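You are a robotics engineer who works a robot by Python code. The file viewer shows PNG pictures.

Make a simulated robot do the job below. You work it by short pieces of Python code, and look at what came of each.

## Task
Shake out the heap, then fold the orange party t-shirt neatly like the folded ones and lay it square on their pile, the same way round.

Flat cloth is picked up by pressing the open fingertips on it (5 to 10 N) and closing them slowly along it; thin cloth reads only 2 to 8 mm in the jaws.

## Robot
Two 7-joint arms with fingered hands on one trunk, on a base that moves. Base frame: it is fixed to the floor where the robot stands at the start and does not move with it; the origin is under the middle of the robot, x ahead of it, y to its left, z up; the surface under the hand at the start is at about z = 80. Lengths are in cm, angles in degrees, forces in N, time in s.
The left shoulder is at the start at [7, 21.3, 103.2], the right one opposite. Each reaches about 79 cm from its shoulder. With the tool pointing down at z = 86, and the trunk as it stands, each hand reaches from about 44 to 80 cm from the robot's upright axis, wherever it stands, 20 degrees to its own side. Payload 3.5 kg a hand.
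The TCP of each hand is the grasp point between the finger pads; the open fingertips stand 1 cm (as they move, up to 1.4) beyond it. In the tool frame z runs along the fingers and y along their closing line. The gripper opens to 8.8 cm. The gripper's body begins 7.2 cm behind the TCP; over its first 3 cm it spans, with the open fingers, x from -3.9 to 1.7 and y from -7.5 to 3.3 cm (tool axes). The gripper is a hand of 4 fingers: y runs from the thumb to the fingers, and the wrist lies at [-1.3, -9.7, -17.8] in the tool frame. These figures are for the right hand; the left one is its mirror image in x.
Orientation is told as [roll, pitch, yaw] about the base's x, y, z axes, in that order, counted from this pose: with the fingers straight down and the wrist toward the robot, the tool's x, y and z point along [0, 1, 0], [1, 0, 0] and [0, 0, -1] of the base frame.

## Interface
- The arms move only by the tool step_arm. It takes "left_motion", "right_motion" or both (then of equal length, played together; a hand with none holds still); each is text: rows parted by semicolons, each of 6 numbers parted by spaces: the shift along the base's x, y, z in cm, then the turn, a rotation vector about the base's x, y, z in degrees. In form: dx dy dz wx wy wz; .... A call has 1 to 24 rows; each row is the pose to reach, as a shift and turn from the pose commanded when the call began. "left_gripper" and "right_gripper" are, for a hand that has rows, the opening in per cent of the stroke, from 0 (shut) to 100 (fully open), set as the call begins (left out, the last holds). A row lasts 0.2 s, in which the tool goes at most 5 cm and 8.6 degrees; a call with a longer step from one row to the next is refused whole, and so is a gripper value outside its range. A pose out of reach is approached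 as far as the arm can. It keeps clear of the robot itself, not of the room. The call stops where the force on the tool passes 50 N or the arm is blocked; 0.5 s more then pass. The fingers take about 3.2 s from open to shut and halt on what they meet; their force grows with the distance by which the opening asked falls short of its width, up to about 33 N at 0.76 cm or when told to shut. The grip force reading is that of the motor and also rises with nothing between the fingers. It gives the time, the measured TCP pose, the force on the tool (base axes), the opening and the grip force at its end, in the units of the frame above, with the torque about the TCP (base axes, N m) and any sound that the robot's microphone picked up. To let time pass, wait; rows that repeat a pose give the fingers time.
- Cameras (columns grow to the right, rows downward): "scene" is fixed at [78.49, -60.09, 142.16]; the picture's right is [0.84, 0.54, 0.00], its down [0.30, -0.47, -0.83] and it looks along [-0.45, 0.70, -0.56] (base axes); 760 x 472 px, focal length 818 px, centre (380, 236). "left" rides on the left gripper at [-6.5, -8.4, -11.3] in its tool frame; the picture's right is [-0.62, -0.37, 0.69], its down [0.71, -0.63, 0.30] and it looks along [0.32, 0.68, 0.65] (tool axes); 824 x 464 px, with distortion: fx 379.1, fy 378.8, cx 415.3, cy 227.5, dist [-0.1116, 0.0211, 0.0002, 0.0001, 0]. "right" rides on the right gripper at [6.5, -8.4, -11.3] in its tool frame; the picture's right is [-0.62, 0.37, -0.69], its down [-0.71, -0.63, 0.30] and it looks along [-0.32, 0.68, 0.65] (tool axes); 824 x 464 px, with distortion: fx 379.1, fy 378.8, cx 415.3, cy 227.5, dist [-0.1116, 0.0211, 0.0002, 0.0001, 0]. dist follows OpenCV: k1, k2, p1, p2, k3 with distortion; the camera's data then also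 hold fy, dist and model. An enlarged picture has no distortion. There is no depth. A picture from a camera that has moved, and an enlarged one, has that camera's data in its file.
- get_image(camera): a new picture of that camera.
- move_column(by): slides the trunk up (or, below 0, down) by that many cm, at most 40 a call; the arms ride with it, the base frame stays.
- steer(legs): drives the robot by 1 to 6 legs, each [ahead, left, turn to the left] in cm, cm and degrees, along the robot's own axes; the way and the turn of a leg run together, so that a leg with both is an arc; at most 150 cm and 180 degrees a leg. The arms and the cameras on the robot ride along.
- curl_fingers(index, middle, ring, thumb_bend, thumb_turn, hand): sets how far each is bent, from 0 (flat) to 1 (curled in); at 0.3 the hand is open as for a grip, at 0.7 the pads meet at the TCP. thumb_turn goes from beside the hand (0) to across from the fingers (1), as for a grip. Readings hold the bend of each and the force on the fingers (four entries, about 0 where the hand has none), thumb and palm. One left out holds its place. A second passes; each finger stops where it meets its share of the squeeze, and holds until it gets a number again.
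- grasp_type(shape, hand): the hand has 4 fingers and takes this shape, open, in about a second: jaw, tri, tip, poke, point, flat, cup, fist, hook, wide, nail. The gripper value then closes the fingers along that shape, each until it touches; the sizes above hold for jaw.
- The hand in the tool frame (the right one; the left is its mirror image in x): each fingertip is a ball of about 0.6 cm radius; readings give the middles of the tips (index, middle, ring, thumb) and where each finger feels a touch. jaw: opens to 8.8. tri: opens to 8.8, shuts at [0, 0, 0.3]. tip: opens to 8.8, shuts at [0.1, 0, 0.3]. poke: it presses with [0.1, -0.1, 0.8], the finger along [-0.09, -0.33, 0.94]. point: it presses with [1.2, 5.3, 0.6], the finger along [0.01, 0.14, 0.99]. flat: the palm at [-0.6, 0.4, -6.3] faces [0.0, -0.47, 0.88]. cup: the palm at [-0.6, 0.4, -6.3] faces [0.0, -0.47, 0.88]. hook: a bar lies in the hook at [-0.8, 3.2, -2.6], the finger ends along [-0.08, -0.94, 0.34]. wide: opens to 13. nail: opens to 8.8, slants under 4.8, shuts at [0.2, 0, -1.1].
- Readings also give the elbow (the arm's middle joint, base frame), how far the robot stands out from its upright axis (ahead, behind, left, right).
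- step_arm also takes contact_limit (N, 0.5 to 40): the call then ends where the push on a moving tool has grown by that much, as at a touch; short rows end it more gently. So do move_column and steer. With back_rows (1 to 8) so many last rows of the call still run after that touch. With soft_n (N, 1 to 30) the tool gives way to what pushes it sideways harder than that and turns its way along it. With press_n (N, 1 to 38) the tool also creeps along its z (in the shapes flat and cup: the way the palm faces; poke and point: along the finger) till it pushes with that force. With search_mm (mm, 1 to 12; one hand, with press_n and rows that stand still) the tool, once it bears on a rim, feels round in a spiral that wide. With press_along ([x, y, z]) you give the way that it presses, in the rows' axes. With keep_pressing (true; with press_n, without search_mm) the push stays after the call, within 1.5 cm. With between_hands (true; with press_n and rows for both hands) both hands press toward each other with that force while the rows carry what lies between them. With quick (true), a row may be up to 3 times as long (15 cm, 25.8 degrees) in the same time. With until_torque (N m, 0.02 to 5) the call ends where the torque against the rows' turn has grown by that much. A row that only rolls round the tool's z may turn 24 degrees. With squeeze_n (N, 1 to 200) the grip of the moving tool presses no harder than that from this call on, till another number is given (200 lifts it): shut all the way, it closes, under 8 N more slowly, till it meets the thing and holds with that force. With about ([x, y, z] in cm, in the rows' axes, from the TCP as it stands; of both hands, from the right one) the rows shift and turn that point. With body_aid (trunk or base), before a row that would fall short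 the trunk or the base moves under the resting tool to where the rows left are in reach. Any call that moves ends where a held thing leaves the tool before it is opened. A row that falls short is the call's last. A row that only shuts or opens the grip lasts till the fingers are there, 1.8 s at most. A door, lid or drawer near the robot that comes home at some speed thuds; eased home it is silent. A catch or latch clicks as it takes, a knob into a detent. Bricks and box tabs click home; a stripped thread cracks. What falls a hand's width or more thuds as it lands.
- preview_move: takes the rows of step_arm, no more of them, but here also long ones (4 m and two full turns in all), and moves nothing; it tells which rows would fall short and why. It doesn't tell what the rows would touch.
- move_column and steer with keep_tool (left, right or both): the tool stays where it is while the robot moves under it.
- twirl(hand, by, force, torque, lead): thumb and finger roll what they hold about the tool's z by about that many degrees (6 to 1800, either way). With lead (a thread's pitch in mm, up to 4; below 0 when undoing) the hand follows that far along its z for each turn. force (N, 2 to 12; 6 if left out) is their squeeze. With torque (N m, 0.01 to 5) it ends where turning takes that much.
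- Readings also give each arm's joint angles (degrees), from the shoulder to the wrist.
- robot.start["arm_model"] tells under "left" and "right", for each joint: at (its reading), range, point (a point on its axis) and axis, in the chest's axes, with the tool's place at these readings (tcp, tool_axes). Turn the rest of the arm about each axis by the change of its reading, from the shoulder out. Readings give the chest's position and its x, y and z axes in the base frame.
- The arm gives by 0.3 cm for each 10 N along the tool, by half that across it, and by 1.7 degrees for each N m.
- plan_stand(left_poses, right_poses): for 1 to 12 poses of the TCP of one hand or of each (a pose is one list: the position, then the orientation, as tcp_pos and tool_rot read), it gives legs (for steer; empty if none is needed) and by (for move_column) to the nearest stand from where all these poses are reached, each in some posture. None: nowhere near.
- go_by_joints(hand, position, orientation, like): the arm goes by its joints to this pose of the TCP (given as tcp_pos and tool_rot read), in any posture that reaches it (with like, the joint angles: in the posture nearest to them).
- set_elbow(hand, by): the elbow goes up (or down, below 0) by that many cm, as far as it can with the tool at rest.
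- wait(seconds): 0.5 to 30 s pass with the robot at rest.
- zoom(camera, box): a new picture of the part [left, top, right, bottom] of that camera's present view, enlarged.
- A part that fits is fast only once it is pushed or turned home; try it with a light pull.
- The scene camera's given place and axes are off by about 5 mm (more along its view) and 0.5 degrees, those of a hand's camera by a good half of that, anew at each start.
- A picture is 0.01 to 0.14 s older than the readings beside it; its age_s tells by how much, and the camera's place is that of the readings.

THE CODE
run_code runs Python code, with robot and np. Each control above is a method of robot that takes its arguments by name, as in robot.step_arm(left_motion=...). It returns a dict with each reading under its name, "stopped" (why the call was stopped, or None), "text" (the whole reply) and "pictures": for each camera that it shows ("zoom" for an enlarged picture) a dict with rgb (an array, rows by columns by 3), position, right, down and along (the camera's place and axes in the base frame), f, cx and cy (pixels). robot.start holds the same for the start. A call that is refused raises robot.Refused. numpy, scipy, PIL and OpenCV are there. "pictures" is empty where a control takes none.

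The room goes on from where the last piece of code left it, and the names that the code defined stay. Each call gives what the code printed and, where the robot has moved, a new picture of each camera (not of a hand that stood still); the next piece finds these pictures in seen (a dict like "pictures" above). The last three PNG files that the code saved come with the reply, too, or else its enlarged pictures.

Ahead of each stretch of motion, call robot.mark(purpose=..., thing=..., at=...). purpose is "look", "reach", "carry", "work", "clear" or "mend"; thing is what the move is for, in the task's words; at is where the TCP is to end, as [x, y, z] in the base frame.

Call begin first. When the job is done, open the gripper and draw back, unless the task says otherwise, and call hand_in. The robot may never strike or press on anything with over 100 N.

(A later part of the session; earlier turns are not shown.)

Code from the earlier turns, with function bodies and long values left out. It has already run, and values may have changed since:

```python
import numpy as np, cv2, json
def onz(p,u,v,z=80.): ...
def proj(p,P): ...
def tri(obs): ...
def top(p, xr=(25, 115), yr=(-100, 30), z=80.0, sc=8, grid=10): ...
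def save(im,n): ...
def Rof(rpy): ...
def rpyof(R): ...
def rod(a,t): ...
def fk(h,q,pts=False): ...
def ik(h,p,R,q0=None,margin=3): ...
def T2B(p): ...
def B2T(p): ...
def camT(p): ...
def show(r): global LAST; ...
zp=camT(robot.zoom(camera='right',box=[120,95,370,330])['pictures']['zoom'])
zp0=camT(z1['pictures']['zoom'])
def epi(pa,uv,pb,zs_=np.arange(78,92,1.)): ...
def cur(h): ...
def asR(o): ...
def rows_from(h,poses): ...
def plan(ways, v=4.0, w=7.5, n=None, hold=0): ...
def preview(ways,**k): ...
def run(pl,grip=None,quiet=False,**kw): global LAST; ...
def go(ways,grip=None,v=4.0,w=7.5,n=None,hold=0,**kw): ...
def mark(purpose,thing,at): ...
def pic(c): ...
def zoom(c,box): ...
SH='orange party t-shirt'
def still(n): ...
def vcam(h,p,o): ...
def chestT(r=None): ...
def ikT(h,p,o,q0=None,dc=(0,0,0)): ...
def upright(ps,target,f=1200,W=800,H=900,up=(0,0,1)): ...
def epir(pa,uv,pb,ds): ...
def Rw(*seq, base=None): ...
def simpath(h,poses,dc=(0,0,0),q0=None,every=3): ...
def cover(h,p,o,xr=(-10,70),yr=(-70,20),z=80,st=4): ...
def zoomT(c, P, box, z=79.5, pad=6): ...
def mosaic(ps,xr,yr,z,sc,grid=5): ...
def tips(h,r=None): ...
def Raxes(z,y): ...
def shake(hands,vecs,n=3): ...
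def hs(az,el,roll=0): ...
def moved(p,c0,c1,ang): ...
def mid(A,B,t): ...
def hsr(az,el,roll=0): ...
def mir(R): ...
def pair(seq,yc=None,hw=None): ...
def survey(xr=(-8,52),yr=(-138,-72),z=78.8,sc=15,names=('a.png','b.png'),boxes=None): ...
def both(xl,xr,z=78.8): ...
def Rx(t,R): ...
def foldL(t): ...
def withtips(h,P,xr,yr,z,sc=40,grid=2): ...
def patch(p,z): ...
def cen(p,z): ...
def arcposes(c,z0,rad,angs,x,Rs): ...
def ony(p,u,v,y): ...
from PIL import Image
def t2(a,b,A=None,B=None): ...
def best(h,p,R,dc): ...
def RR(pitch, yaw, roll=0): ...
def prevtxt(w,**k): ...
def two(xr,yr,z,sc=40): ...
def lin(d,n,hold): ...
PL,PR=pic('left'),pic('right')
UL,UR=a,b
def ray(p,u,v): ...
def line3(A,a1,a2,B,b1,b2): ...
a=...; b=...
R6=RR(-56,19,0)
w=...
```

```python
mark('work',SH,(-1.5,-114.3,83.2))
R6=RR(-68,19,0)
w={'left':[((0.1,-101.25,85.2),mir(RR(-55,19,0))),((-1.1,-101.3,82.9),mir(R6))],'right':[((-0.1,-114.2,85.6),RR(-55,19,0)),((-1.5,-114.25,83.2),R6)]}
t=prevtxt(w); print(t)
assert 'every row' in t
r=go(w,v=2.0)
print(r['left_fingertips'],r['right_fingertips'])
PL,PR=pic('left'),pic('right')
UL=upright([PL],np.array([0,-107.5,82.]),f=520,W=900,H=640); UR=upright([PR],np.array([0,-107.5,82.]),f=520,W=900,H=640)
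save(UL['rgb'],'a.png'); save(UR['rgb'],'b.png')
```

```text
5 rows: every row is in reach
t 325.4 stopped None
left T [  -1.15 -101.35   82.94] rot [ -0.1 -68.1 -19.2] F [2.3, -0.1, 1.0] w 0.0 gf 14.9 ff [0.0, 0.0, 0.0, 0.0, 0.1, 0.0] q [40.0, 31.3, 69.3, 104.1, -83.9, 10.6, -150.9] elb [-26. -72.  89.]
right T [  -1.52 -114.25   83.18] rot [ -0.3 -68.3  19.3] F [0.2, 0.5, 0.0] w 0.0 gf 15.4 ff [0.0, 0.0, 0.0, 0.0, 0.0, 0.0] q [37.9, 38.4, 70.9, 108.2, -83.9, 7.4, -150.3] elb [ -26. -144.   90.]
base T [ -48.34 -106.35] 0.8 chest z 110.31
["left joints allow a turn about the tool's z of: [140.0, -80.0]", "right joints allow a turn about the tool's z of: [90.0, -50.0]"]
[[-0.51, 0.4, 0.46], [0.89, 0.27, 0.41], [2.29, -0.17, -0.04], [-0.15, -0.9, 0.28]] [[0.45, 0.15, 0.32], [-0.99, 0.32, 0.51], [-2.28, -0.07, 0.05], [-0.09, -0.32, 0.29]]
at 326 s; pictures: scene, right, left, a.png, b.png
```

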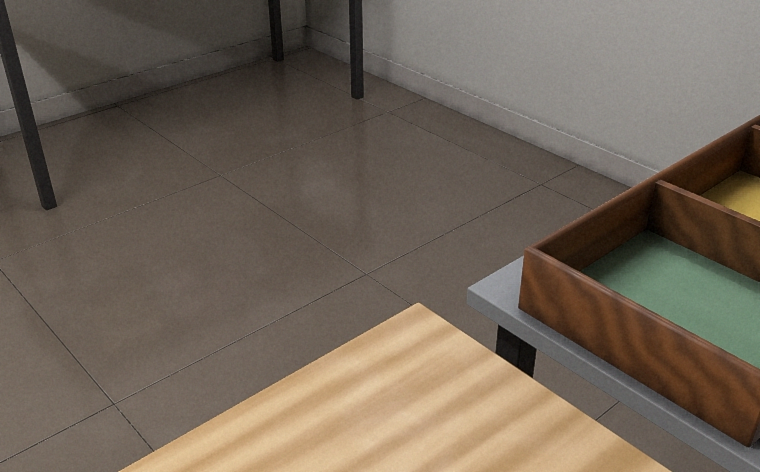

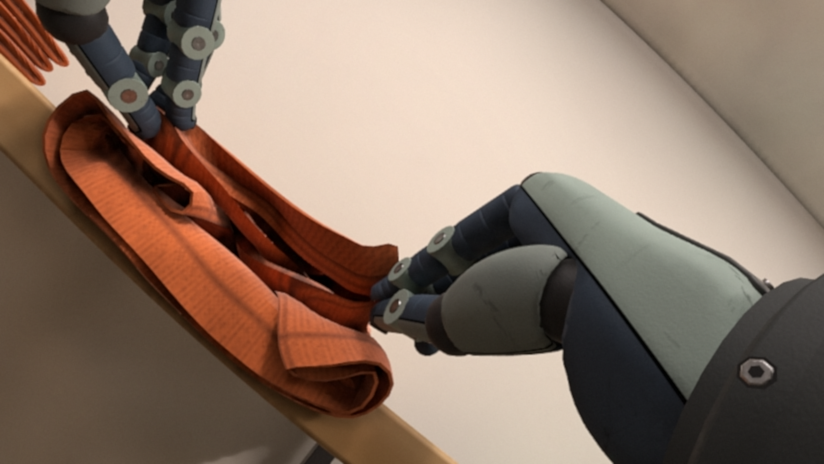

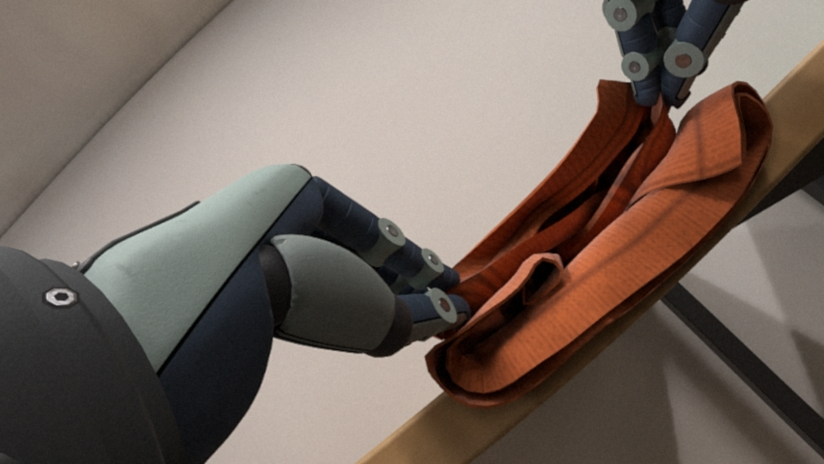

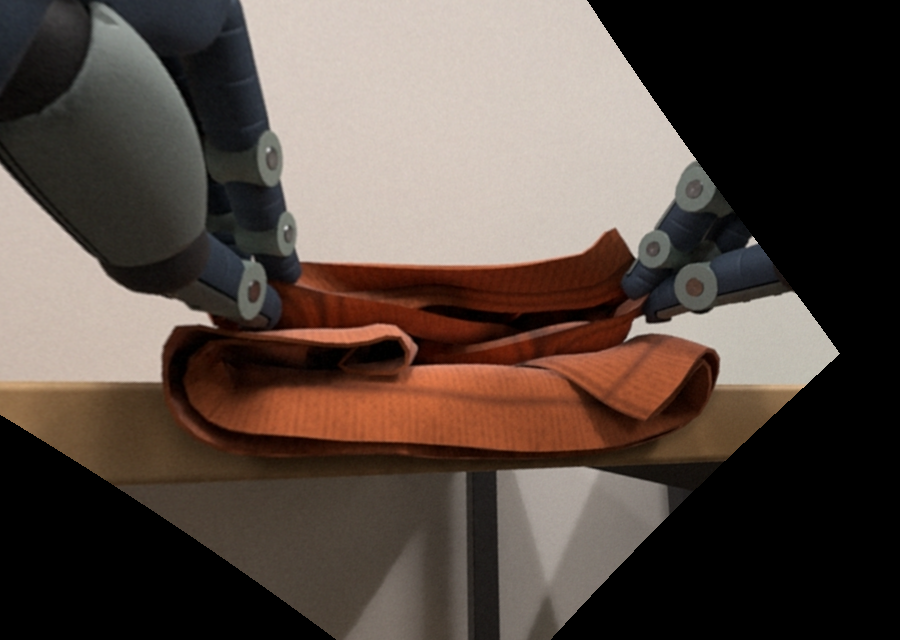

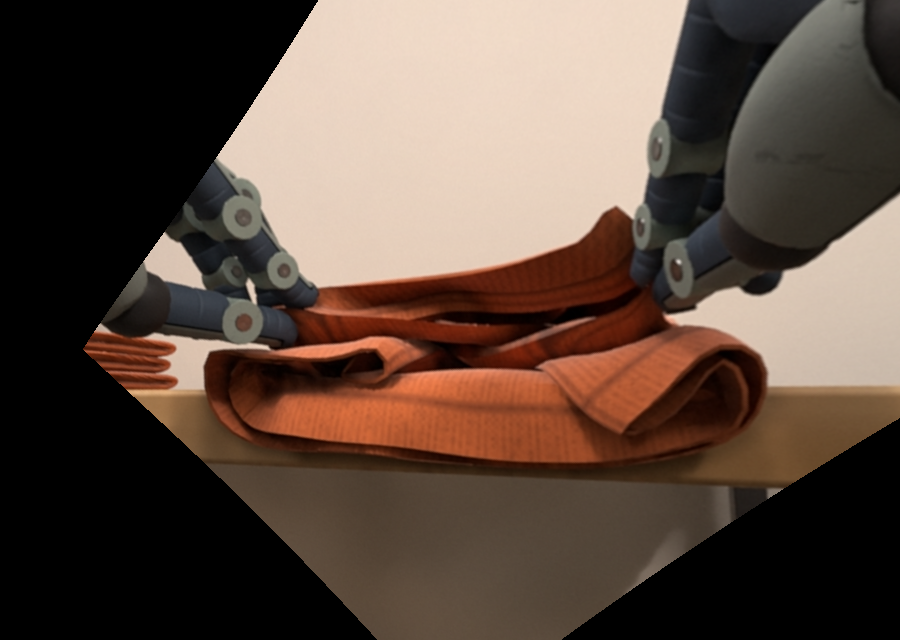

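```python
def zup(c,target,f,W=900,H=600):
    Z=zoomT(c,target,None) if False else None
UL2=upright([PL],np.array([-2,-107.5,80.5]),f=700,W=1000,H=460); UR2=upright([PR],np.array([-2,-107.5,80.5]),f=700,W=1000,H=460)
save(UL2['rgb'],'a.png'); save(UR2['rgb'],'b.png')
for n,a,b in [('R seam corner',(645,419),(626,433)),('L flap tip',(417,343),(383,338)),('L loop top',(176,326),(210,351)),('R loop top',(716,349),(742,343)),('R collar',(613,228),(615,207)),('L seam bottom',(407,371),(381,382))]:
    print(n,tri([(UL,*a),(UR,*b)]))
def proj(p,P):
    d=np.array(P,float)-p['position']; z=d@p['along']; return (p['cx']+p['f']*(d@p['right'])/z, p['cy']+p['f']*(d@p['down'])/z)
def onx(p,u,v,x):
    d=ray(p,u,v); t=(x-p['position'][0])/d[0]; return p['position']+t*d
for x in (-1.5,-2,-2.5,-3):
    print(x,'L:',[np.round(onx(UL,*q,x)[1:],1).tolist() for q in [(163,380),(175,415),(222,452),(330,455),(600,450),(690,425),(719,365)]])
    print(x,'R:',[np.round(onx(UR,*q,x)[1:],1).tolist() for q in [(204,385),(215,418),(260,448),(340,453),(620,462),(730,438),(768,380)]])
print('table edge top/bottom',onx(UL,100,383,0),onx(UL,150,485,0),onx(UR,820,388,0),onx(UR,780,487,0))
```

```text
R seam corner (array([  -2.52021032, -112.86165121,   78.72968286]), [np.float64(0.12042737259852442), np.float64(0.12042737259852182)])
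L flap tip (array([  -2.00872556, -105.98693147,   81.11524277]), [np.float64(0.13028520075389466), np.float64(0.13028520075388836)])
L loop top (array([ -2.43096075, -99.95843342,  81.06215596]), [np.float64(0.11032925857496302), np.float64(0.11032925857496644)])
R loop top (array([  -2.53798344, -115.5997176 ,   80.90625427]), [np.float64(0.1136548958608429), np.float64(0.11365489586083465)])
R collar (array([  -1.31472423, -112.86486012,   85.04702125]), [np.float64(0.1354405255775368), np.float64(0.135440525577521)])
L seam bottom (array([  -1.68619451, -105.78032667,   80.06982221]), [np.float64(0.1482206080800638), np.float64(0.14822060808007237)])
-1.5 L: [[-99.5, 79.9], [-99.9, 79.0], [-101.0, 78.1], [-103.7, 77.9], [-111.9, 77.9], [-115.3, 78.6], [-116.6, 80.6]]
-1.5 R: [[-99.0, 79.9], [-99.5, 78.7], [-101.4, 77.8], [-104.4, 77.7], [-112.7, 77.8], [-115.4, 78.5], [-116.4, 79.9]]
-2 L: [[-99.7, 79.9], [-100.0, 79.0], [-101.1, 78.1], [-103.7, 78.0], [-111.6, 77.9], [-114.9, 78.6], [-116.2, 80.6]]
-2 R: [[-99.4, 79.8], [-100.0, 78.8], [-101.8, 77.8], [-104.6, 77.8], [-112.7, 77.8], [-115.3, 78.5], [-116.2, 79.9]]
-2.5 L: [[-99.8, 79.9], [-100.1, 79.1], [-101.2, 78.2], [-103.7, 78.0], [-111.3, 78.0], [-114.4, 78.7], [-115.7, 80.5]]
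-2.5 R: [[-99.9, 79.8], [-100.4, 78.8], [-102.1, 77.9], [-104.9, 77.8], [-112.7, 77.9], [-115.2, 78.5], [-116.1, 79.9]]
-3 L: [[-99.9, 79.9], [-100.2, 79.1], [-101.2, 78.2], [-103.7, 78.1], [-111.0, 78.0], [-114.0, 78.7], [-115.2, 80.5]]
-3 R: [[-100.3, 79.8], [-100.8, 78.8], [-102.5, 78.0], [-105.2, 77.9], [-112.7, 78.0], [-115.1, 78.6], [-116.0, 79.9]]
table edge top/bottom [  0.         -97.66253486  79.86303523] [  0.         -99.09266055  77.14013677] [   0.         -117.9652618    79.72927498] [   0.         -116.81736786   77.07958294]
at 326 s; pictures: a.png, b.png
```

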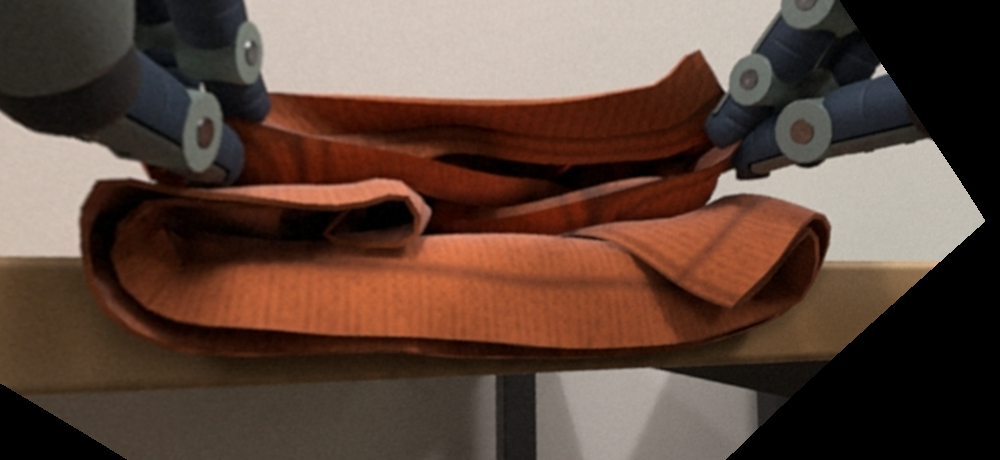

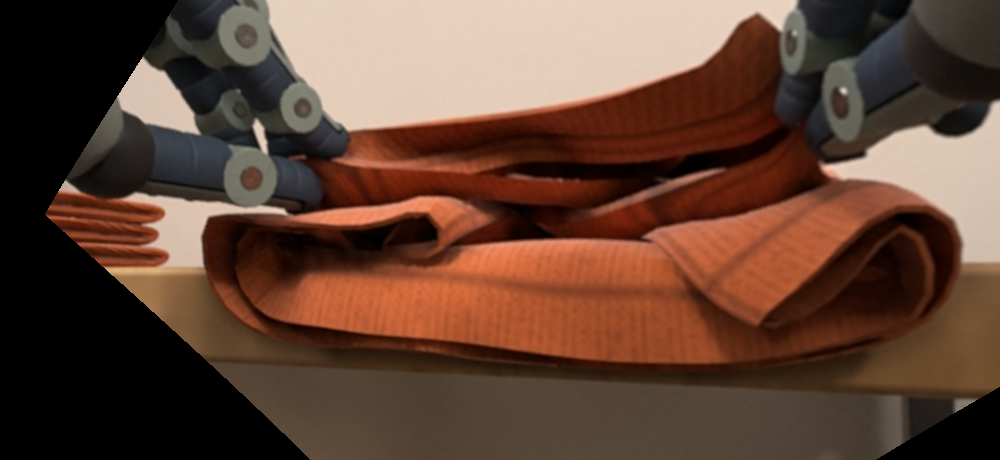

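```python
mark('work',SH,(-1.9,-114.6,82.9))
r=go({'left':[((-1.5,-101.5,82.7),mir(R6))],'right':[((-1.9,-114.6,82.8),R6)]},n=2,quiet=True)
mark('clear',SH,(-6,-116,86))
r=go({'left':[((-1.4,-101.4,83.6),mir(R6))],'right':[((-1.8,-114.7,83.7),R6)]},grip={'left':32,'right':32},n=4,hold=1,quiet=True)
R7=RR(-60,19,0)
w={'left':[((-4.2,-100.6,83.8),mir(R6)),((-6.5,-99.8,86),mir(R7))],'right':[((-4.4,-115.5,83.9),R6),((-6.5,-116.2,86),R7)]}
t=prevtxt(w); print(t)
r=go(w,v=2.0)
PL,PR=pic('left'),pic('right')
UL=upright([PL],np.array([0,-107.5,82.]),f=700,W=1000,H=560); UR=upright([PR],np.array([0,-107.5,82.]),f=700,W=1000,H=560)
save(UL['rgb'],'a.png'); save(UR['rgb'],'b.png')
```

```text
["left joints allow a turn about the tool's z of: [130.0, -80.0]", "right joints allow a turn about the tool's z of: [90.0, -50.0]"]
["left joints allow a turn about the tool's z of: [140.0, -80.0]", "right joints allow a turn about the tool's z of: [90.0, -50.0]"]
3 rows: every row is in reach
t 330.0 stopped None
left T [ -6.36 -99.77  85.96] rot [  0.5 -60.2 -19.2] F [2.0, -0.4, 0.9] w 2.94 gf 0.1 ff [0.0, 0.1, 0.0, 0.1, 0.0, 0.1] q [24.4, 40.9, 85.7, 128.1, -72.5, 12.1, -170.1] elb [-32. -68.  88.]
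right T [  -6.48 -116.15   86.01] rot [  0.5 -60.   18.8] F [0.1, 0.4, -0.5] w 2.8 gf 0.0 ff [0.0, 0.1, 0.0, 0.1, 0.0, 0.1] q [22.0, 49.8, 87.4, 131.1, -71.4, 9.3, -164.9] elb [ -33. -148.   91.]
base T [ -48.34 -106.35] 0.8 chest z 110.37
["left joints allow a turn about the tool's z of: [140.0, -60.0]", "right joints allow a turn about the tool's z of: [60.0, -40.0]"]
at 330 s; pictures: scene, right, left, a.png, b.png
```

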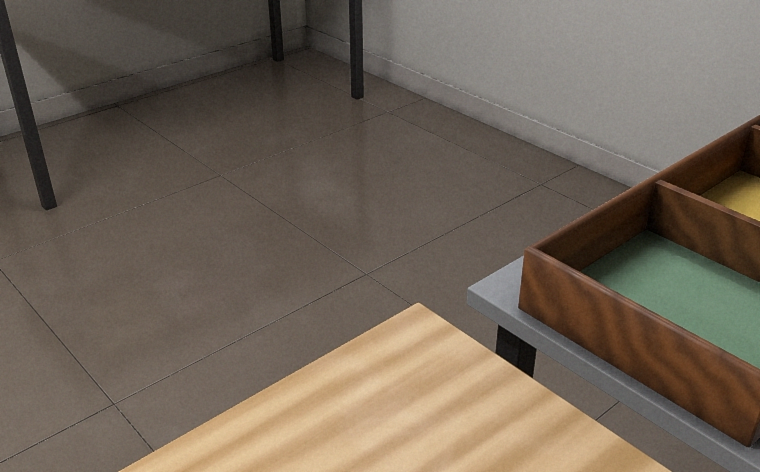

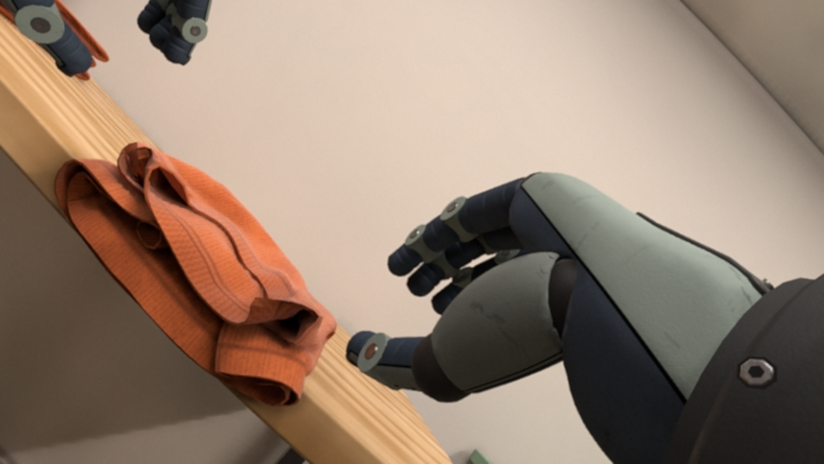

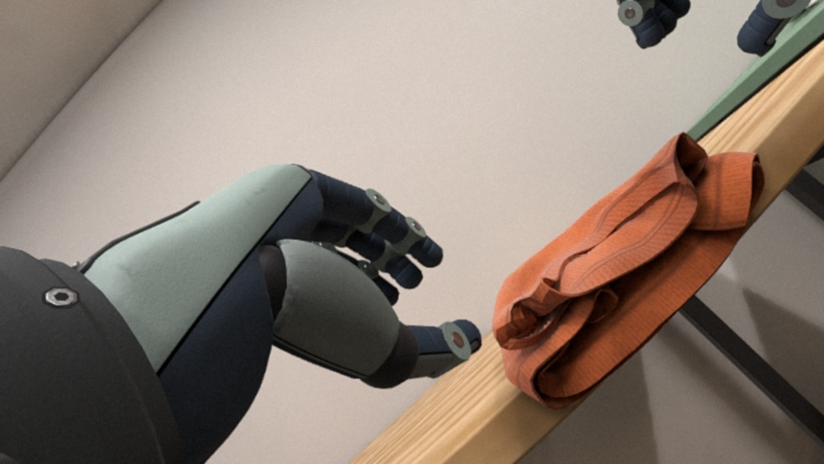

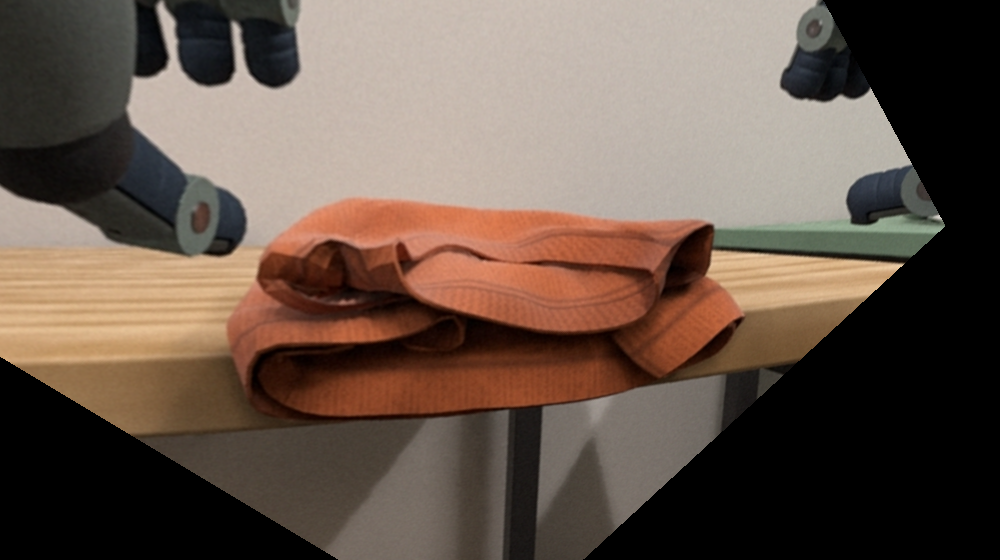

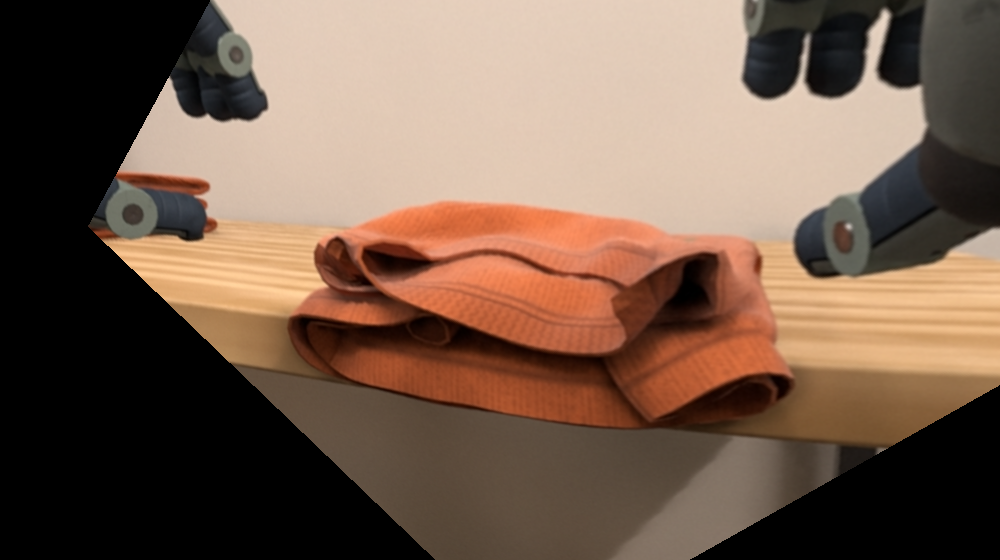

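```python
mark('look',SH,(6,-124,101))
w={'right':[((-2,-119,93),RR(-38,30,0)),((6,-124,101),RR(-8,45,0))]}
t=prevtxt(w); print(t)
assert 'every row' in t
r=go(w,v=4.0)
PR2=pic('right')
save(mosaic([PR2],(-8,24),(-122,-94),82.5,28),'a.png')
```

```text
10 rows: every row is in reach
t 333.2 stopped None
left T [ -6.39 -99.8   85.99] rot [  0.6 -60.2 -19.3] F [1.8, -0.4, 0.9] w 2.94 gf 0.0 ff [0.0, 0.0, 0.0, 0.1, 0.0, 0.0] q [24.3, 40.9, 85.6, 128.3, -72.6, 12.0, -170.4] elb [-32. -68.  88.]
right T [   6.06 -123.95  100.95] rot [ 0.  -8.2 44.9] F [0.0, 0.4, 0.0] w 2.8 gf 0.1 ff [0.1, 0.0, 0.0, 0.0, 0.1, 0.1] q [101.9, 55.6, 100.3, 100.4, 62.8, -7.2, -83.1] elb [ -22. -150.  115.]
base T [ -48.34 -106.35] 0.8 chest z 110.33
["right joints allow a turn about the tool's z of: [150.0, -200.0]"]
at 333 s; pictures: scene, right, a.png
```

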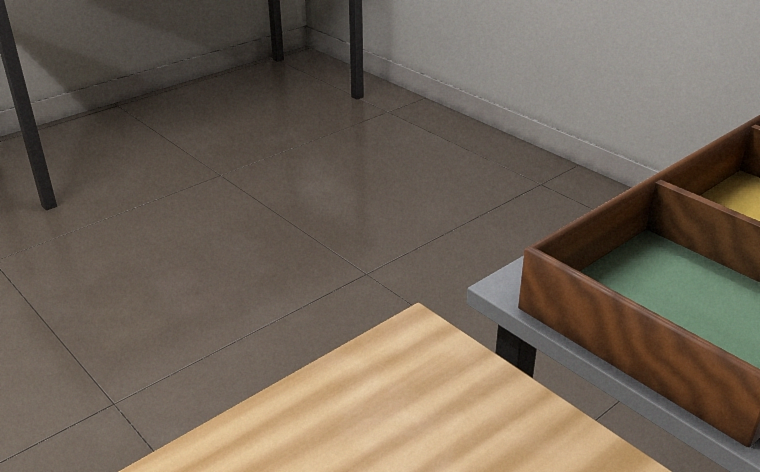

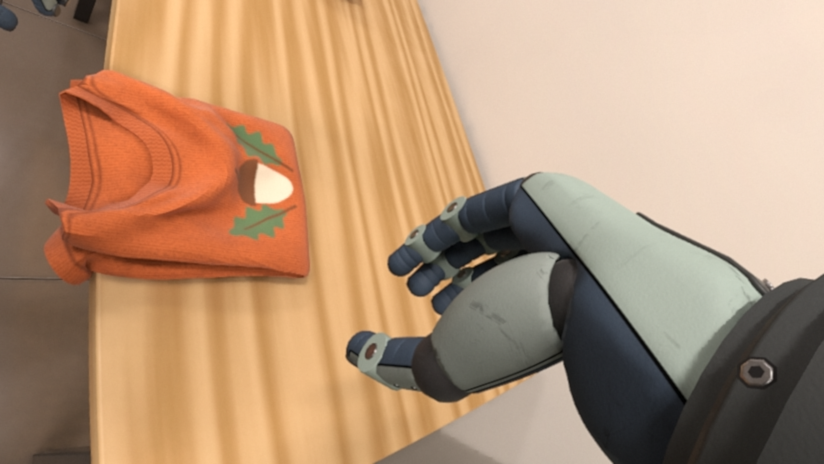

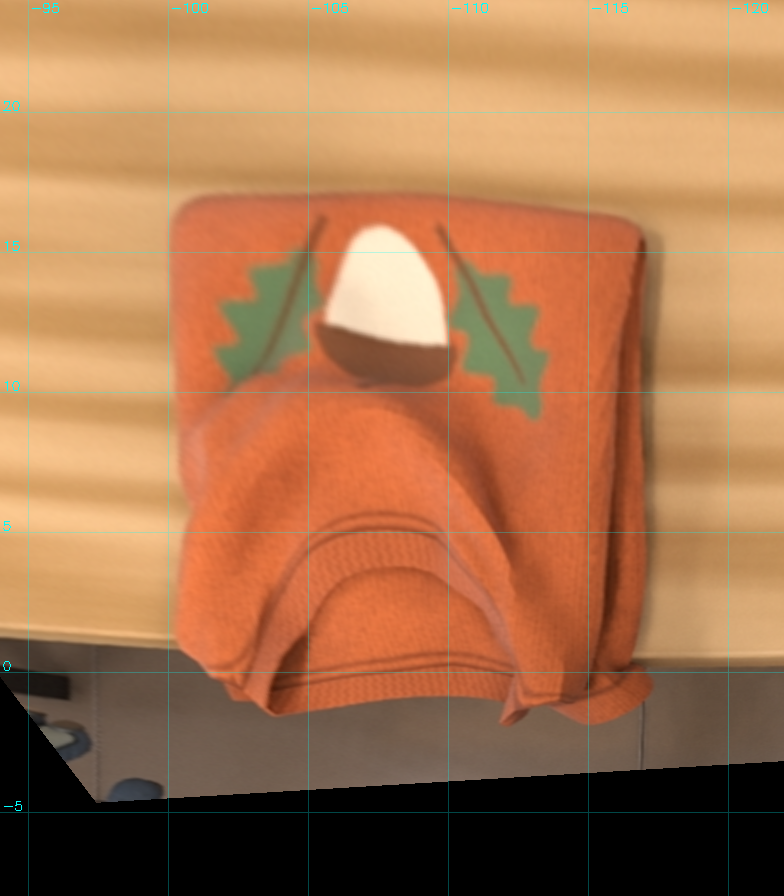

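```python
zr=robot.zoom(camera='right',box=[30,55,330,300])['pictures']['zoom']; Zr=camT(zr)
Image.fromarray(zr['rgb']).save('b.png')
names=[k for k,v in globals().items() if isinstance(v,dict) and 'rgb' in v and 'position' in v]
for k in names: print(k,np.round(globals()[k]['position'],0),np.round(globals()[k]['along'],2),globals()[k]['rgb'].shape[:2])
import glob
print(glob.glob('*.png'))
```

```text
zp [ -0. -51. 127.] [ 0.68 -0.34 -0.65] (460, 824)
zh [   6. -111.  114.] [ 0.76  0.04 -0.65] (460, 824)
zp0 [  7. -40. 127.] [ 0.75 -0.13 -0.65] (460, 824)
zs [ 57. -56. 142.] [-0.62  0.55 -0.56] (472, 760)
zr [  -2. -110.  111.] [ 0.83  0.08 -0.55] (460, 824)
za [   1. -124.  116.] [ 0.72  0.22 -0.66] (460, 824)
zb [  2. -87. 115.] [ 0.71 -0.25 -0.65] (460, 824)
zc [  0. -85. 124.] [ 0.91 -0.13 -0.38] (460, 824)
zs2 [ 57. -56. 142.] [-0.62  0.55 -0.56] (472, 760)
zd [  6. -96. 123.] [ 0.81  0.21 -0.55] (460, 824)
ze [   7. -110.  118.] [ 0.9   0.32 -0.29] (460, 824)
U1 [ -5. -45. 128.] [ 0.54  0.84 -0.11] (900, 800)
U2 [   8. -109.  107.] [0.95 0.25 0.18] (700, 800)
zl [ 39. -99.  95.] [ 0.49 -0.04 -0.87] (460, 824)
U3 [ -5. -45. 128.] [ 0.54  0.84 -0.04] (800, 800)
pl [  22. -116.   94.] [ 0.49 -0.58 -0.65] (464, 824)
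zp2 [  4. -50. 141.] [ 0.67  0.33 -0.66] (460, 824)
Pa [   3. -123.  127.] [ 0.93 -0.09 -0.36] (464, 824)
Pl [  22. -117.   94.] [ 0.49 -0.58 -0.65] (464, 824)
U [  -8. -138.   86.] [ 0.32  0.9  -0.28] (600, 900)
m [ 62. -84. 124.] [-0.13 -0.91 -0.38] (464, 824)
P13 [   7. -110.  118.] [ 0.9   0.32 -0.29] (464, 824)
P14 [  16. -112.  106.] [0.9  0.1  0.42] (464, 824)
zf [  18. -100.  101.] [ 0.69 -0.13  0.71] (460, 824)
Pb [   3. -123.  127.] [ 0.93 -0.09 -0.36] (464, 824)
Pc [   8. -109.  107.] [ 0.91 -0.07  0.41] (464, 824)
Ua [  -8. -130.   89.] [ 0.42  0.85 -0.33] (600, 1000)
Ub [ -8. -81.  89.] [ 0.42 -0.85 -0.33] (600, 1000)
PL [ -22. -101.   84.] [0.96 0.01 0.27] (464, 824)
PR [ -22. -115.   84.] [ 0.97 -0.01  0.26] (464, 824)
zsl [  -1. -129.  125.] [ 0.73  0.12 -0.67] (460, 824)
zsl2 [ -1. -82. 125.] [ 0.74 -0.13 -0.66] (460, 824)
zsr [  -1. -129.  125.] [ 0.73  0.12 -0.67] (460, 824)
pr [  -6. -130.   92.] [ 0.32  0.75 -0.58] (464, 824)
zg [ 21. -86.  93.] [ 0.38 -0.66 -0.65] (460, 824)
P19 [ 20. -73.  97.] [ 0.38 -0.65 -0.66] (464, 824)
Pq [ 21. -83.  97.] [ 0.38 -0.66 -0.65] (464, 824)
zi [ 21. -83.  97.] [ 0.38 -0.66 -0.65] (460, 824)
zj [  -3. -116.   86.] [ 0.33  0.94 -0.06] (460, 824)
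Pr [  -5. -131.   94.] [ 0.32  0.75 -0.58] (464, 824)
Zl [  29. -103.   98.] [ 0.63  0.02 -0.77] (460, 824)
Zr [  -6. -126.  111.] [ 0.77  0.31 -0.55] (460, 824)
pR0 [   7. -115.  114.] [ 0.72  0.25 -0.65] (464, 824)
P_ [   4. -112.  100.] [ 0.96 -0.   -0.28] (464, 824)
UL [ -22. -101.   84.] [ 0.96 -0.27 -0.1 ] (560, 1000)
UR [ -22. -115.   84.] [ 0.95  0.31 -0.11] (560, 1000)
UL2 [ -16. -103.   79.] [ 0.95 -0.3   0.07] (460, 1000)
UR2 [ -16. -113.   80.] [0.94 0.33 0.05] (460, 1000)
PR2 [  -6. -126.  111.] [ 0.77  0.31 -0.55] (464, 824)
['a.png', 'c.png', 'top_left.png', 'top_right.png', 'top_scene.png', 'b.png']
at 333 s; pictures: b.png
```

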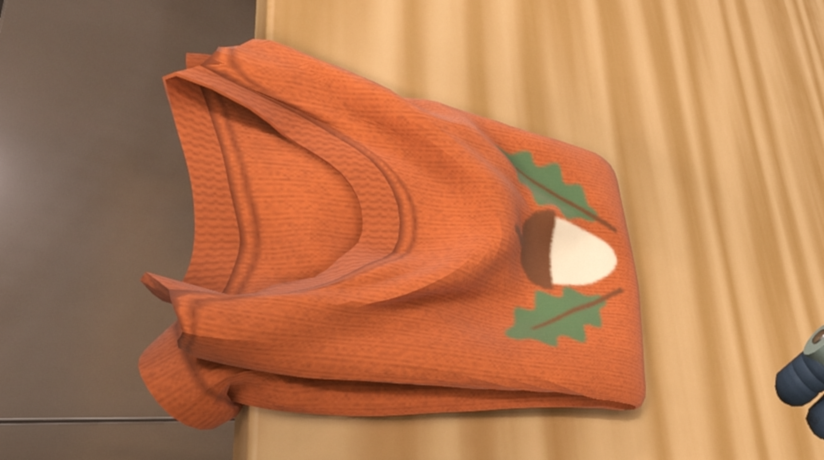

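```python
a=mosaic([zp],(8,42),(-66,-40),85.5,22); b=mosaic([zp0],(8,42),(-66,-40),85.5,22); c=mosaic([Zr],(-11,23),(-121,-95),82.0,22)
A=[np.asarray(x) for x in (a,b,c)]
save(np.hstack(A),'a.png')
Image.fromarray(zp['rgb']).save('b.png')
```

```text
at 333 s; pictures: a.png, b.png
```

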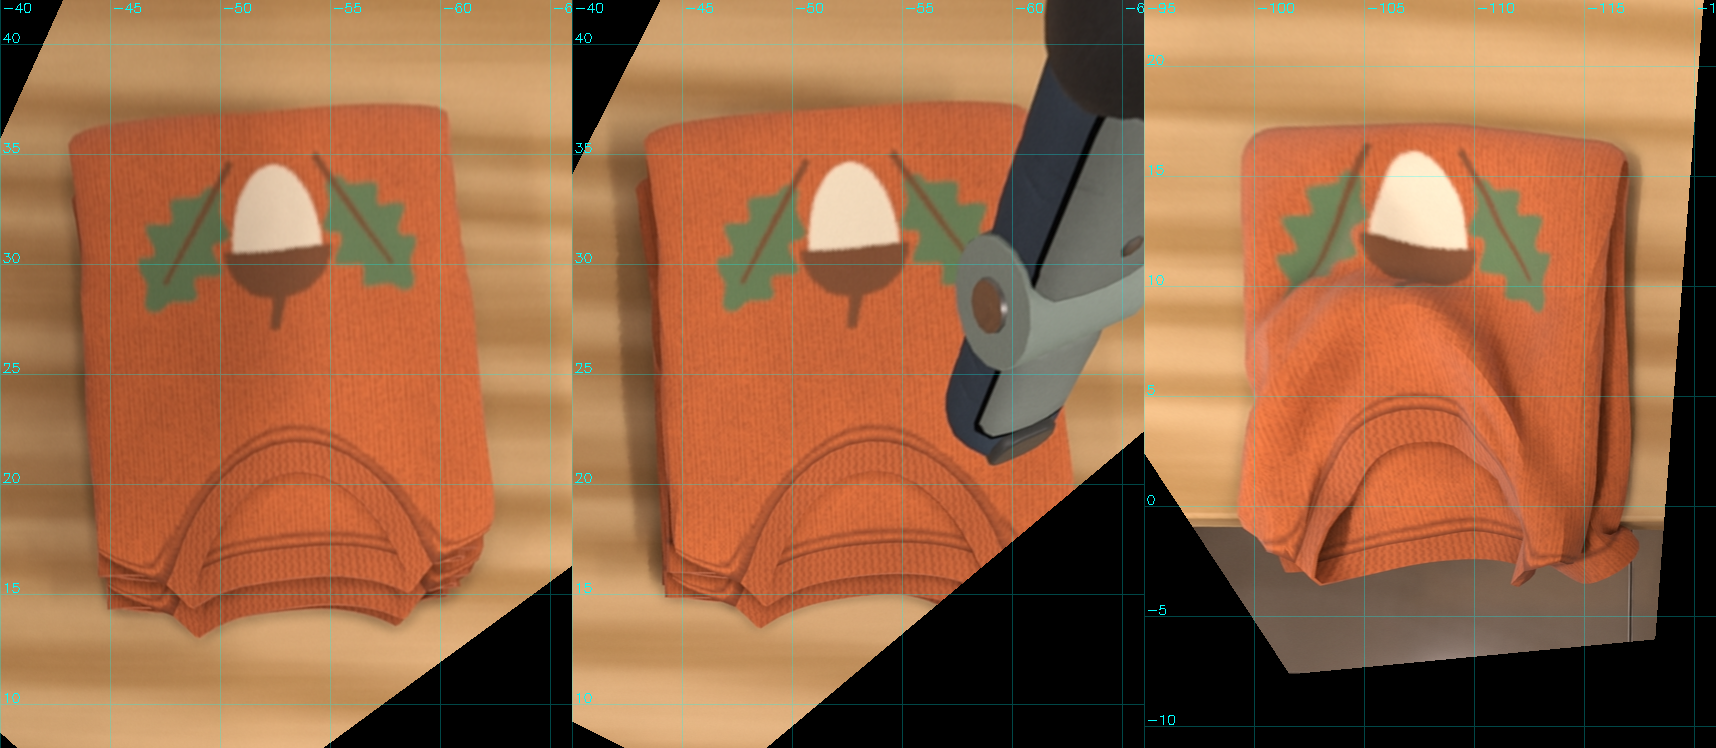

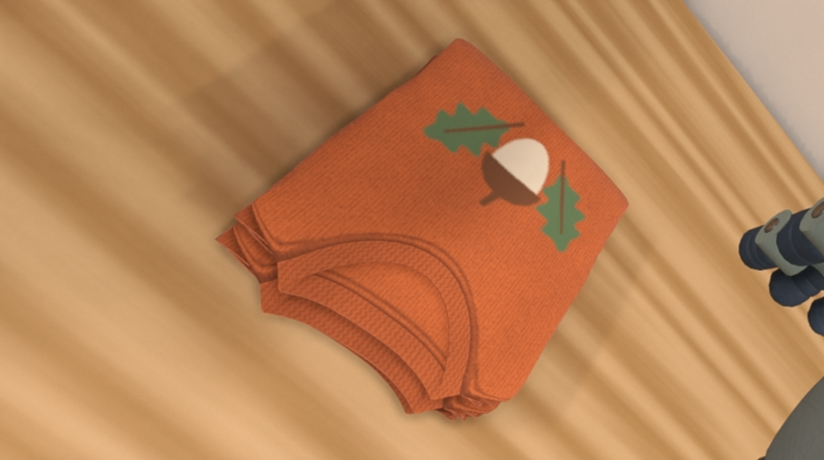

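```python
zl=robot.zoom(camera='left',box=[470,110,790,420])['pictures']['zoom']; Zl=camT(zl)
UL3=upright([Zl],np.array([-1,-107.5,81.]),f=1100,W=1000,H=420)
save(UL3['rgb'],'a.png')
for n,a,b in [('R shoulder top',(713,225),(718,252)),('R shoulder bottom',(706,277),(717,315)),('R collar',(652,273),(612,300)),('L collar',(402,243),(352,240)),('L loop top',(335,240),(333,236)),('R seam corner',(660,378),(653,421)),('R hem loop',(743,317),(775,374)),('L hem loop',(255,352),(296,315)),('bulge',(352,198),(445,203))]:
    print(n,[np.round(x,2) for x in tri([(UL,*a),(UR,*b)])])
print('3-view R collar',tri([(UL,652,273),(UR,612,300),(Zr,144,275)]))
print('L collar', tri([(UL,402,243),(Zr,164,77)]),tri([(UL,404,290),(Zr,164,77)]))
print('R shoulder', tri([(UL,713,225),(Zr,183,333)]))
for x in (6,8,10): print(onx(UL,352,198,x),onx(UL,520,211,x),onx(UR,445,203,x),onx(UR,600,218,x))
print('fold R',tri([(UR,762,262),(Zr,645,402)]))
```

```text
R shoulder top [array([  -1.51, -114.33,   83.47]), array([0.3, 0.3])]
R shoulder bottom [array([  -1.19, -114.36,   81.69]), array([0.34, 0.34])]
R collar [array([  -2.59, -111.6 ,   82.1 ]), array([0.25, 0.25])]
L collar [array([  -3.27, -103.91,   83.41]), array([0.01, 0.01])]
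L loop top [array([  -1.62, -102.26,   83.43]), array([0.01, 0.01])]
R seam corner [array([  -1.33, -112.67,   78.44]), array([0.29, 0.29])]
R hem loop [array([  -1.09, -115.95,   80.18]), array([0.42, 0.42])]
L hem loop [array([ -0.54, -99.97,  80.35]), array([0.19, 0.19])]
bulge [array([   5.63, -103.23,   84.62]), array([0.09, 0.09])]
3-view R collar (array([  -3.36323422, -111.59983329,   82.12515641]), [np.float64(0.486874776693355), np.float64(0.2118219911697882), np.float64(0.31326133732563916)])
L collar (array([  -3.61595457, -103.93350031,   83.34932329]), [np.float64(0.09592804068948721), np.float64(0.09592804068950099)]) (array([  -3.63215994, -103.65556585,   82.38180787]), [np.float64(0.29964262240782114), np.float64(0.2996426224078141)])
R shoulder (array([  -2.42416985, -114.20619604,   83.61508556]), [np.float64(0.44299920771762846), np.float64(0.4429992077176475)])
[   6.         -103.25073681   84.71327449] [   6.         -110.03682036   84.21040634] [   6.         -103.07752819   84.53137487] [   6.         -109.72969216   83.93584461]
[   8.         -103.38293798   84.74525792] [   8.         -110.65865533   84.2061065 ] [   8.         -102.24815137   84.53363062] [   8.         -109.37858511   83.8952836 ]
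[  10.         -103.51513914   84.77724134] [  10.         -111.28049031   84.20180666] [  10.         -101.41877455   84.53588638] [  10.         -109.02747807   83.85472259]
fold R (array([  16.85108306, -116.35521624,   81.4768766 ]), [np.float64(0.042349249212729985), np.float64(0.042349249212709224)])
at 333 s; pictures: a.png
```

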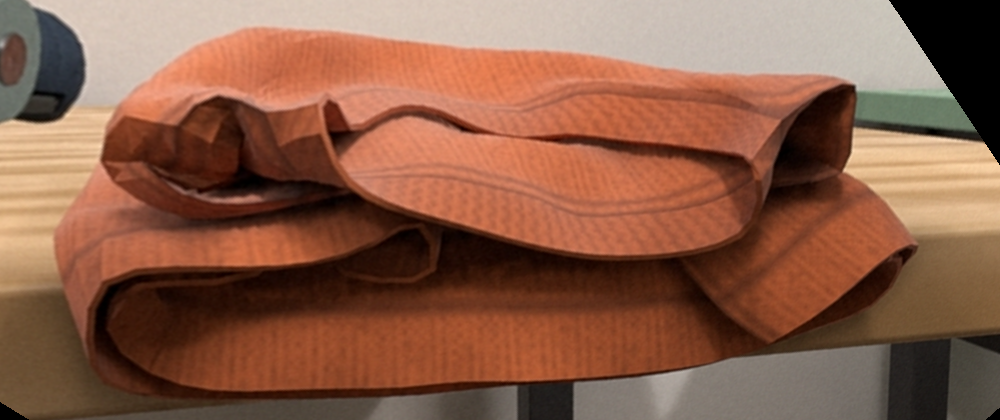

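```python
import cv2
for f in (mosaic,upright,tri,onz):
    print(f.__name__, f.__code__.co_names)
fs=[k for k,v in globals().items() if callable(v) and getattr(v,'__module__',None)==mosaic.__module__ and hasattr(v,'__code__')]
print(fs)
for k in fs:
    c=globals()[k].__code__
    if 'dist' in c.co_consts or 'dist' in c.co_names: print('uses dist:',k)
```

```text
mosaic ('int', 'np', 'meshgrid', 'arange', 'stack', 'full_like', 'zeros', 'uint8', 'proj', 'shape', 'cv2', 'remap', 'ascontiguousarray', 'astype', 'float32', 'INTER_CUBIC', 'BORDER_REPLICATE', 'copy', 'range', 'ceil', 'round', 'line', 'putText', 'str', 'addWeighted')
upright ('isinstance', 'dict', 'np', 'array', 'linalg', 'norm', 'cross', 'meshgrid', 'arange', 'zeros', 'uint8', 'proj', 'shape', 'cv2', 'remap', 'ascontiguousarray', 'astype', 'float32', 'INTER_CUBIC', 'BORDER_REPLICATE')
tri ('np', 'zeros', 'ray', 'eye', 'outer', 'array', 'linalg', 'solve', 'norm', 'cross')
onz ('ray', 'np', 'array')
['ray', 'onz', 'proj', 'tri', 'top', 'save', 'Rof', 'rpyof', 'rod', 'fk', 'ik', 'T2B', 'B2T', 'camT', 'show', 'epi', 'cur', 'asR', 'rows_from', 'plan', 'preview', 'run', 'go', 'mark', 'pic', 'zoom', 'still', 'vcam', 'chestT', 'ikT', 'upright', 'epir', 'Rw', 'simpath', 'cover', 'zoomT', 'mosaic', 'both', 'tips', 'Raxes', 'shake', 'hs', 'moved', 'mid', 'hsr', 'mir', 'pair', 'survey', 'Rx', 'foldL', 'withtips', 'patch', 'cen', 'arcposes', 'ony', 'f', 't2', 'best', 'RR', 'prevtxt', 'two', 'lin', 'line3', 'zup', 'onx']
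at 333 s; pictures: none, as the robot has not moved
```

```python
def ray(p,u,v):
    if 'dist' in p and p.get('dist') is not None:
        K=np.array([[p['f'],0,p['cx']],[0,p.get('fy',p['f']),p['cy']],[0,0,1.]])
        x,y=cv2.undistortPointsIter(np.array([[[u,v]]],float),K,np.array(p['dist'],float),None,None,(3,50,1e-9))[0,0] if hasattr(cv2,'undistortPointsIter') else cv2.undistortPoints(np.array([[[u,v]]],float),K,np.array(p['dist'],float))[0,0]
    else:
        x,y=(u-p['cx'])/p['f'],(v-p['cy'])/p['f']
    d=np.array(p['along'])+np.array(p['right'])*x+np.array(p['down'])*y
    return d/np.linalg.norm(d)
def proj(p,P):
    d=np.array(P,float)-np.array(p['position']); z=d@np.array(p['along'])
    zz=np.where(z>0.1,z,1e-6)
    x=(d@np.array(p['right']))/zz; y=(d@np.array(p['down']))/zz
    r2=x*x+y*y; bad=(z<=0.1)
    if 'dist' in p and p.get('dist') is not None:
        k1,k2,p1,p2,k3=p['dist']; bad=bad|(r2>2.6); r2=np.minimum(r2,4); x=np.clip(x,-3,3); y=np.clip(y,-3,3)
        s=1+k1*r2+k2*r2*r2+k3*r2**3
        x,y=x*s+2*p1*x*y+p2*(r2+2*x*x), y*s+p1*(r2+2*y*y)+2*p2*x*y
    u=p['cx']+p['f']*x; v=p['cy']+p.get('fy',p['f'])*y
    return np.where(bad,-1e4,u),np.where(bad,-1e4,v)
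print(proj(PR2,onz(PR2,20,30,80)))
UL=upright([PL],np.array([0,-107.5,82.]),f=800,W=1000,H=480); UR=upright([PR],np.array([0,-107.5,82.]),f=800,W=1000,H=480)
save(UL['rgb'],'a.png'); save(UR['rgb'],'b.png')
save(np.hstack([np.asarray(mosaic([PR2],(-8,22),(-121,-95),82,22)),np.asarray(mosaic([Zr],(-8,22),(-121,-95),80,22))]),'c.png')
```

```text
(array(20.01675251), array(30.04745063))
at 333 s; pictures: a.png, b.png, c.png
```

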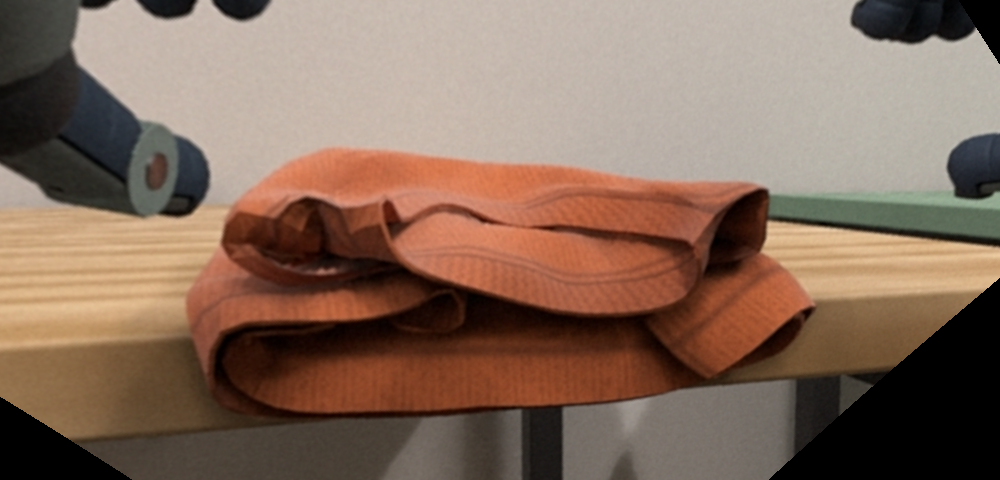

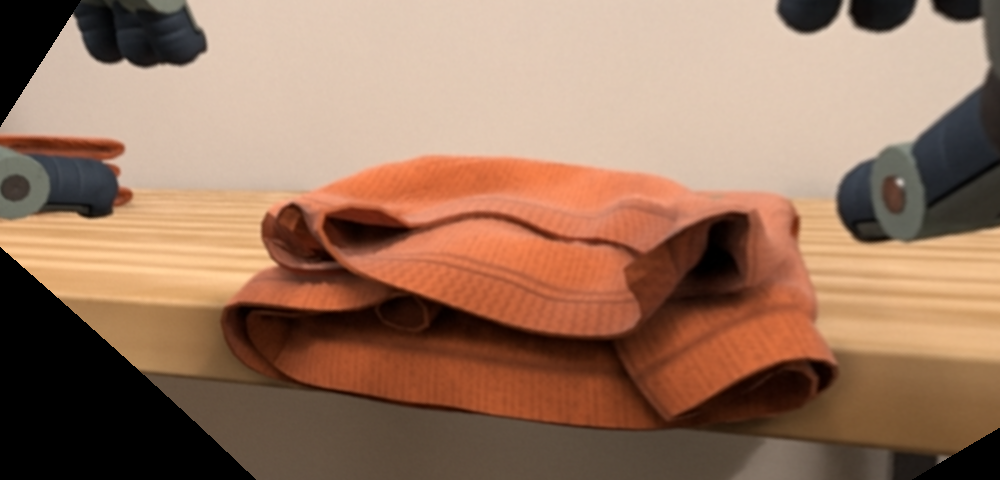

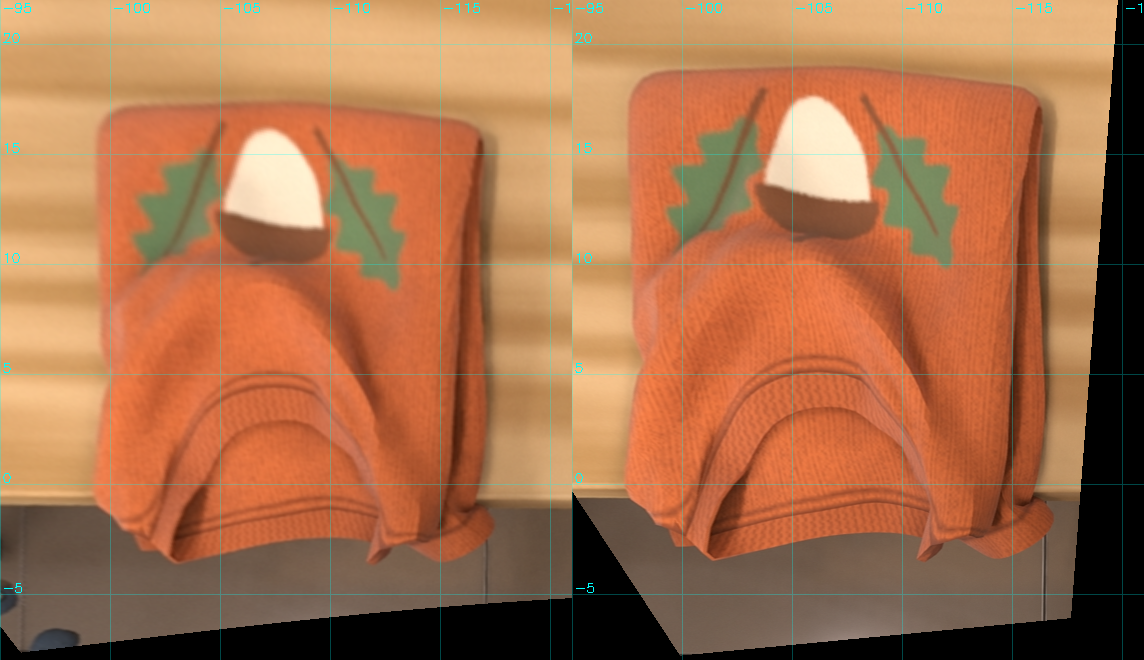

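```python
for n,a,b in [('R shoulder top',(766,188),(749,210)),('R shoulder bottom',(764,250),(747,286)),('R collar',(693,243),(626,268)),('L collar',(386,199),(320,211)),('L loop top',(310,197),(292,204)),('R seam corner',(709,378),(672,421)),('R hem loop',(815,307),(835,362)),('L hem loop',(214,335),(226,304)),('L seam',(463,292),(437,302))]:
    print(n,[np.round(x,2) for x in tri([(UL,*a),(UR,*b)])])
for x in (-1,-1.5,-2,-2.5):
    print(x,'L:',[np.round(onx(UL,*q,x)[1:],1).tolist() for q in [(207,365),(214,398),(250,414),(330,418),(690,388),(775,356),(812,320)]])
    print(x,'R:',[np.round(onx(UR,*q,x)[1:],1).tolist() for q in [(221,325),(240,360),(285,381),(340,393),(650,430),(790,412),(838,372)]])
print('table edge',onx(UL,100,345,0),onx(UL,150,437,0),onx(UR,900,355,0),onx(UR,850,443,0))
```

```text
R shoulder top [array([  -2.56, -114.36,   83.34]), array([0.15, 0.15])]
R shoulder bottom [array([  -2.57, -114.37,   81.6 ]), array([0.18, 0.18])]
R collar [array([  -3.43, -111.69,   81.99]), array([0.15, 0.15])]
L collar [array([  -3.68, -103.81,   83.2 ]), array([0.19, 0.19])]
L loop top [array([  -2.44, -102.2 ,   83.24]), array([0.16, 0.16])]
R seam corner [array([  -2.62, -112.75,   78.17]), array([0.13, 0.13])]
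R hem loop [array([  -2.22, -116.36,   79.86]), array([0.17, 0.17])]
L hem loop [array([ -2.52, -99.96,  80.19]), array([0.06, 0.06])]
L seam [array([  -1.41, -106.11,   80.58]), array([0.22, 0.22])]
-1 L: [[-99.7, 79.2], [-99.8, 78.3], [-100.6, 77.8], [-102.6, 77.6], [-113.1, 77.5], [-115.9, 78.3], [-117.2, 79.4]]
-1 R: [[-98.6, 79.1], [-99.2, 78.0], [-100.9, 77.5], [-102.8, 77.3], [-112.0, 77.2], [-115.5, 78.0], [-116.6, 79.1]]
-1.5 L: [[-99.7, 79.3], [-99.8, 78.5], [-100.7, 78.0], [-102.6, 77.7], [-112.8, 77.7], [-115.6, 78.5], [-116.8, 79.5]]
-1.5 R: [[-99.0, 79.2], [-99.6, 78.2], [-101.2, 77.7], [-103.0, 77.5], [-112.1, 77.4], [-115.5, 78.2], [-116.5, 79.3]]
-2 L: [[-99.7, 79.4], [-99.9, 78.6], [-100.7, 78.2], [-102.6, 77.9], [-112.5, 77.9], [-115.2, 78.6], [-116.4, 79.6]]
-2 R: [[-99.4, 79.4], [-100.0, 78.3], [-101.5, 77.8], [-103.3, 77.7], [-112.1, 77.5], [-115.4, 78.3], [-116.5, 79.4]]
-2.5 L: [[-99.8, 79.6], [-99.9, 78.8], [-100.7, 78.3], [-102.5, 78.1], [-112.2, 78.0], [-114.9, 78.8], [-116.0, 79.7]]
-2.5 R: [[-99.7, 79.5], [-100.3, 78.5], [-101.8, 78.0], [-103.6, 77.8], [-112.2, 77.7], [-115.4, 78.5], [-116.4, 79.5]]
table edge [  0.         -97.06089635  79.63119287] [  0.         -98.12325181  77.14649748] [   0.         -118.07177649   79.45021624] [   0.         -117.01957257   77.04100269]
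at 333 s; pictures: none, as the robot has not moved
```

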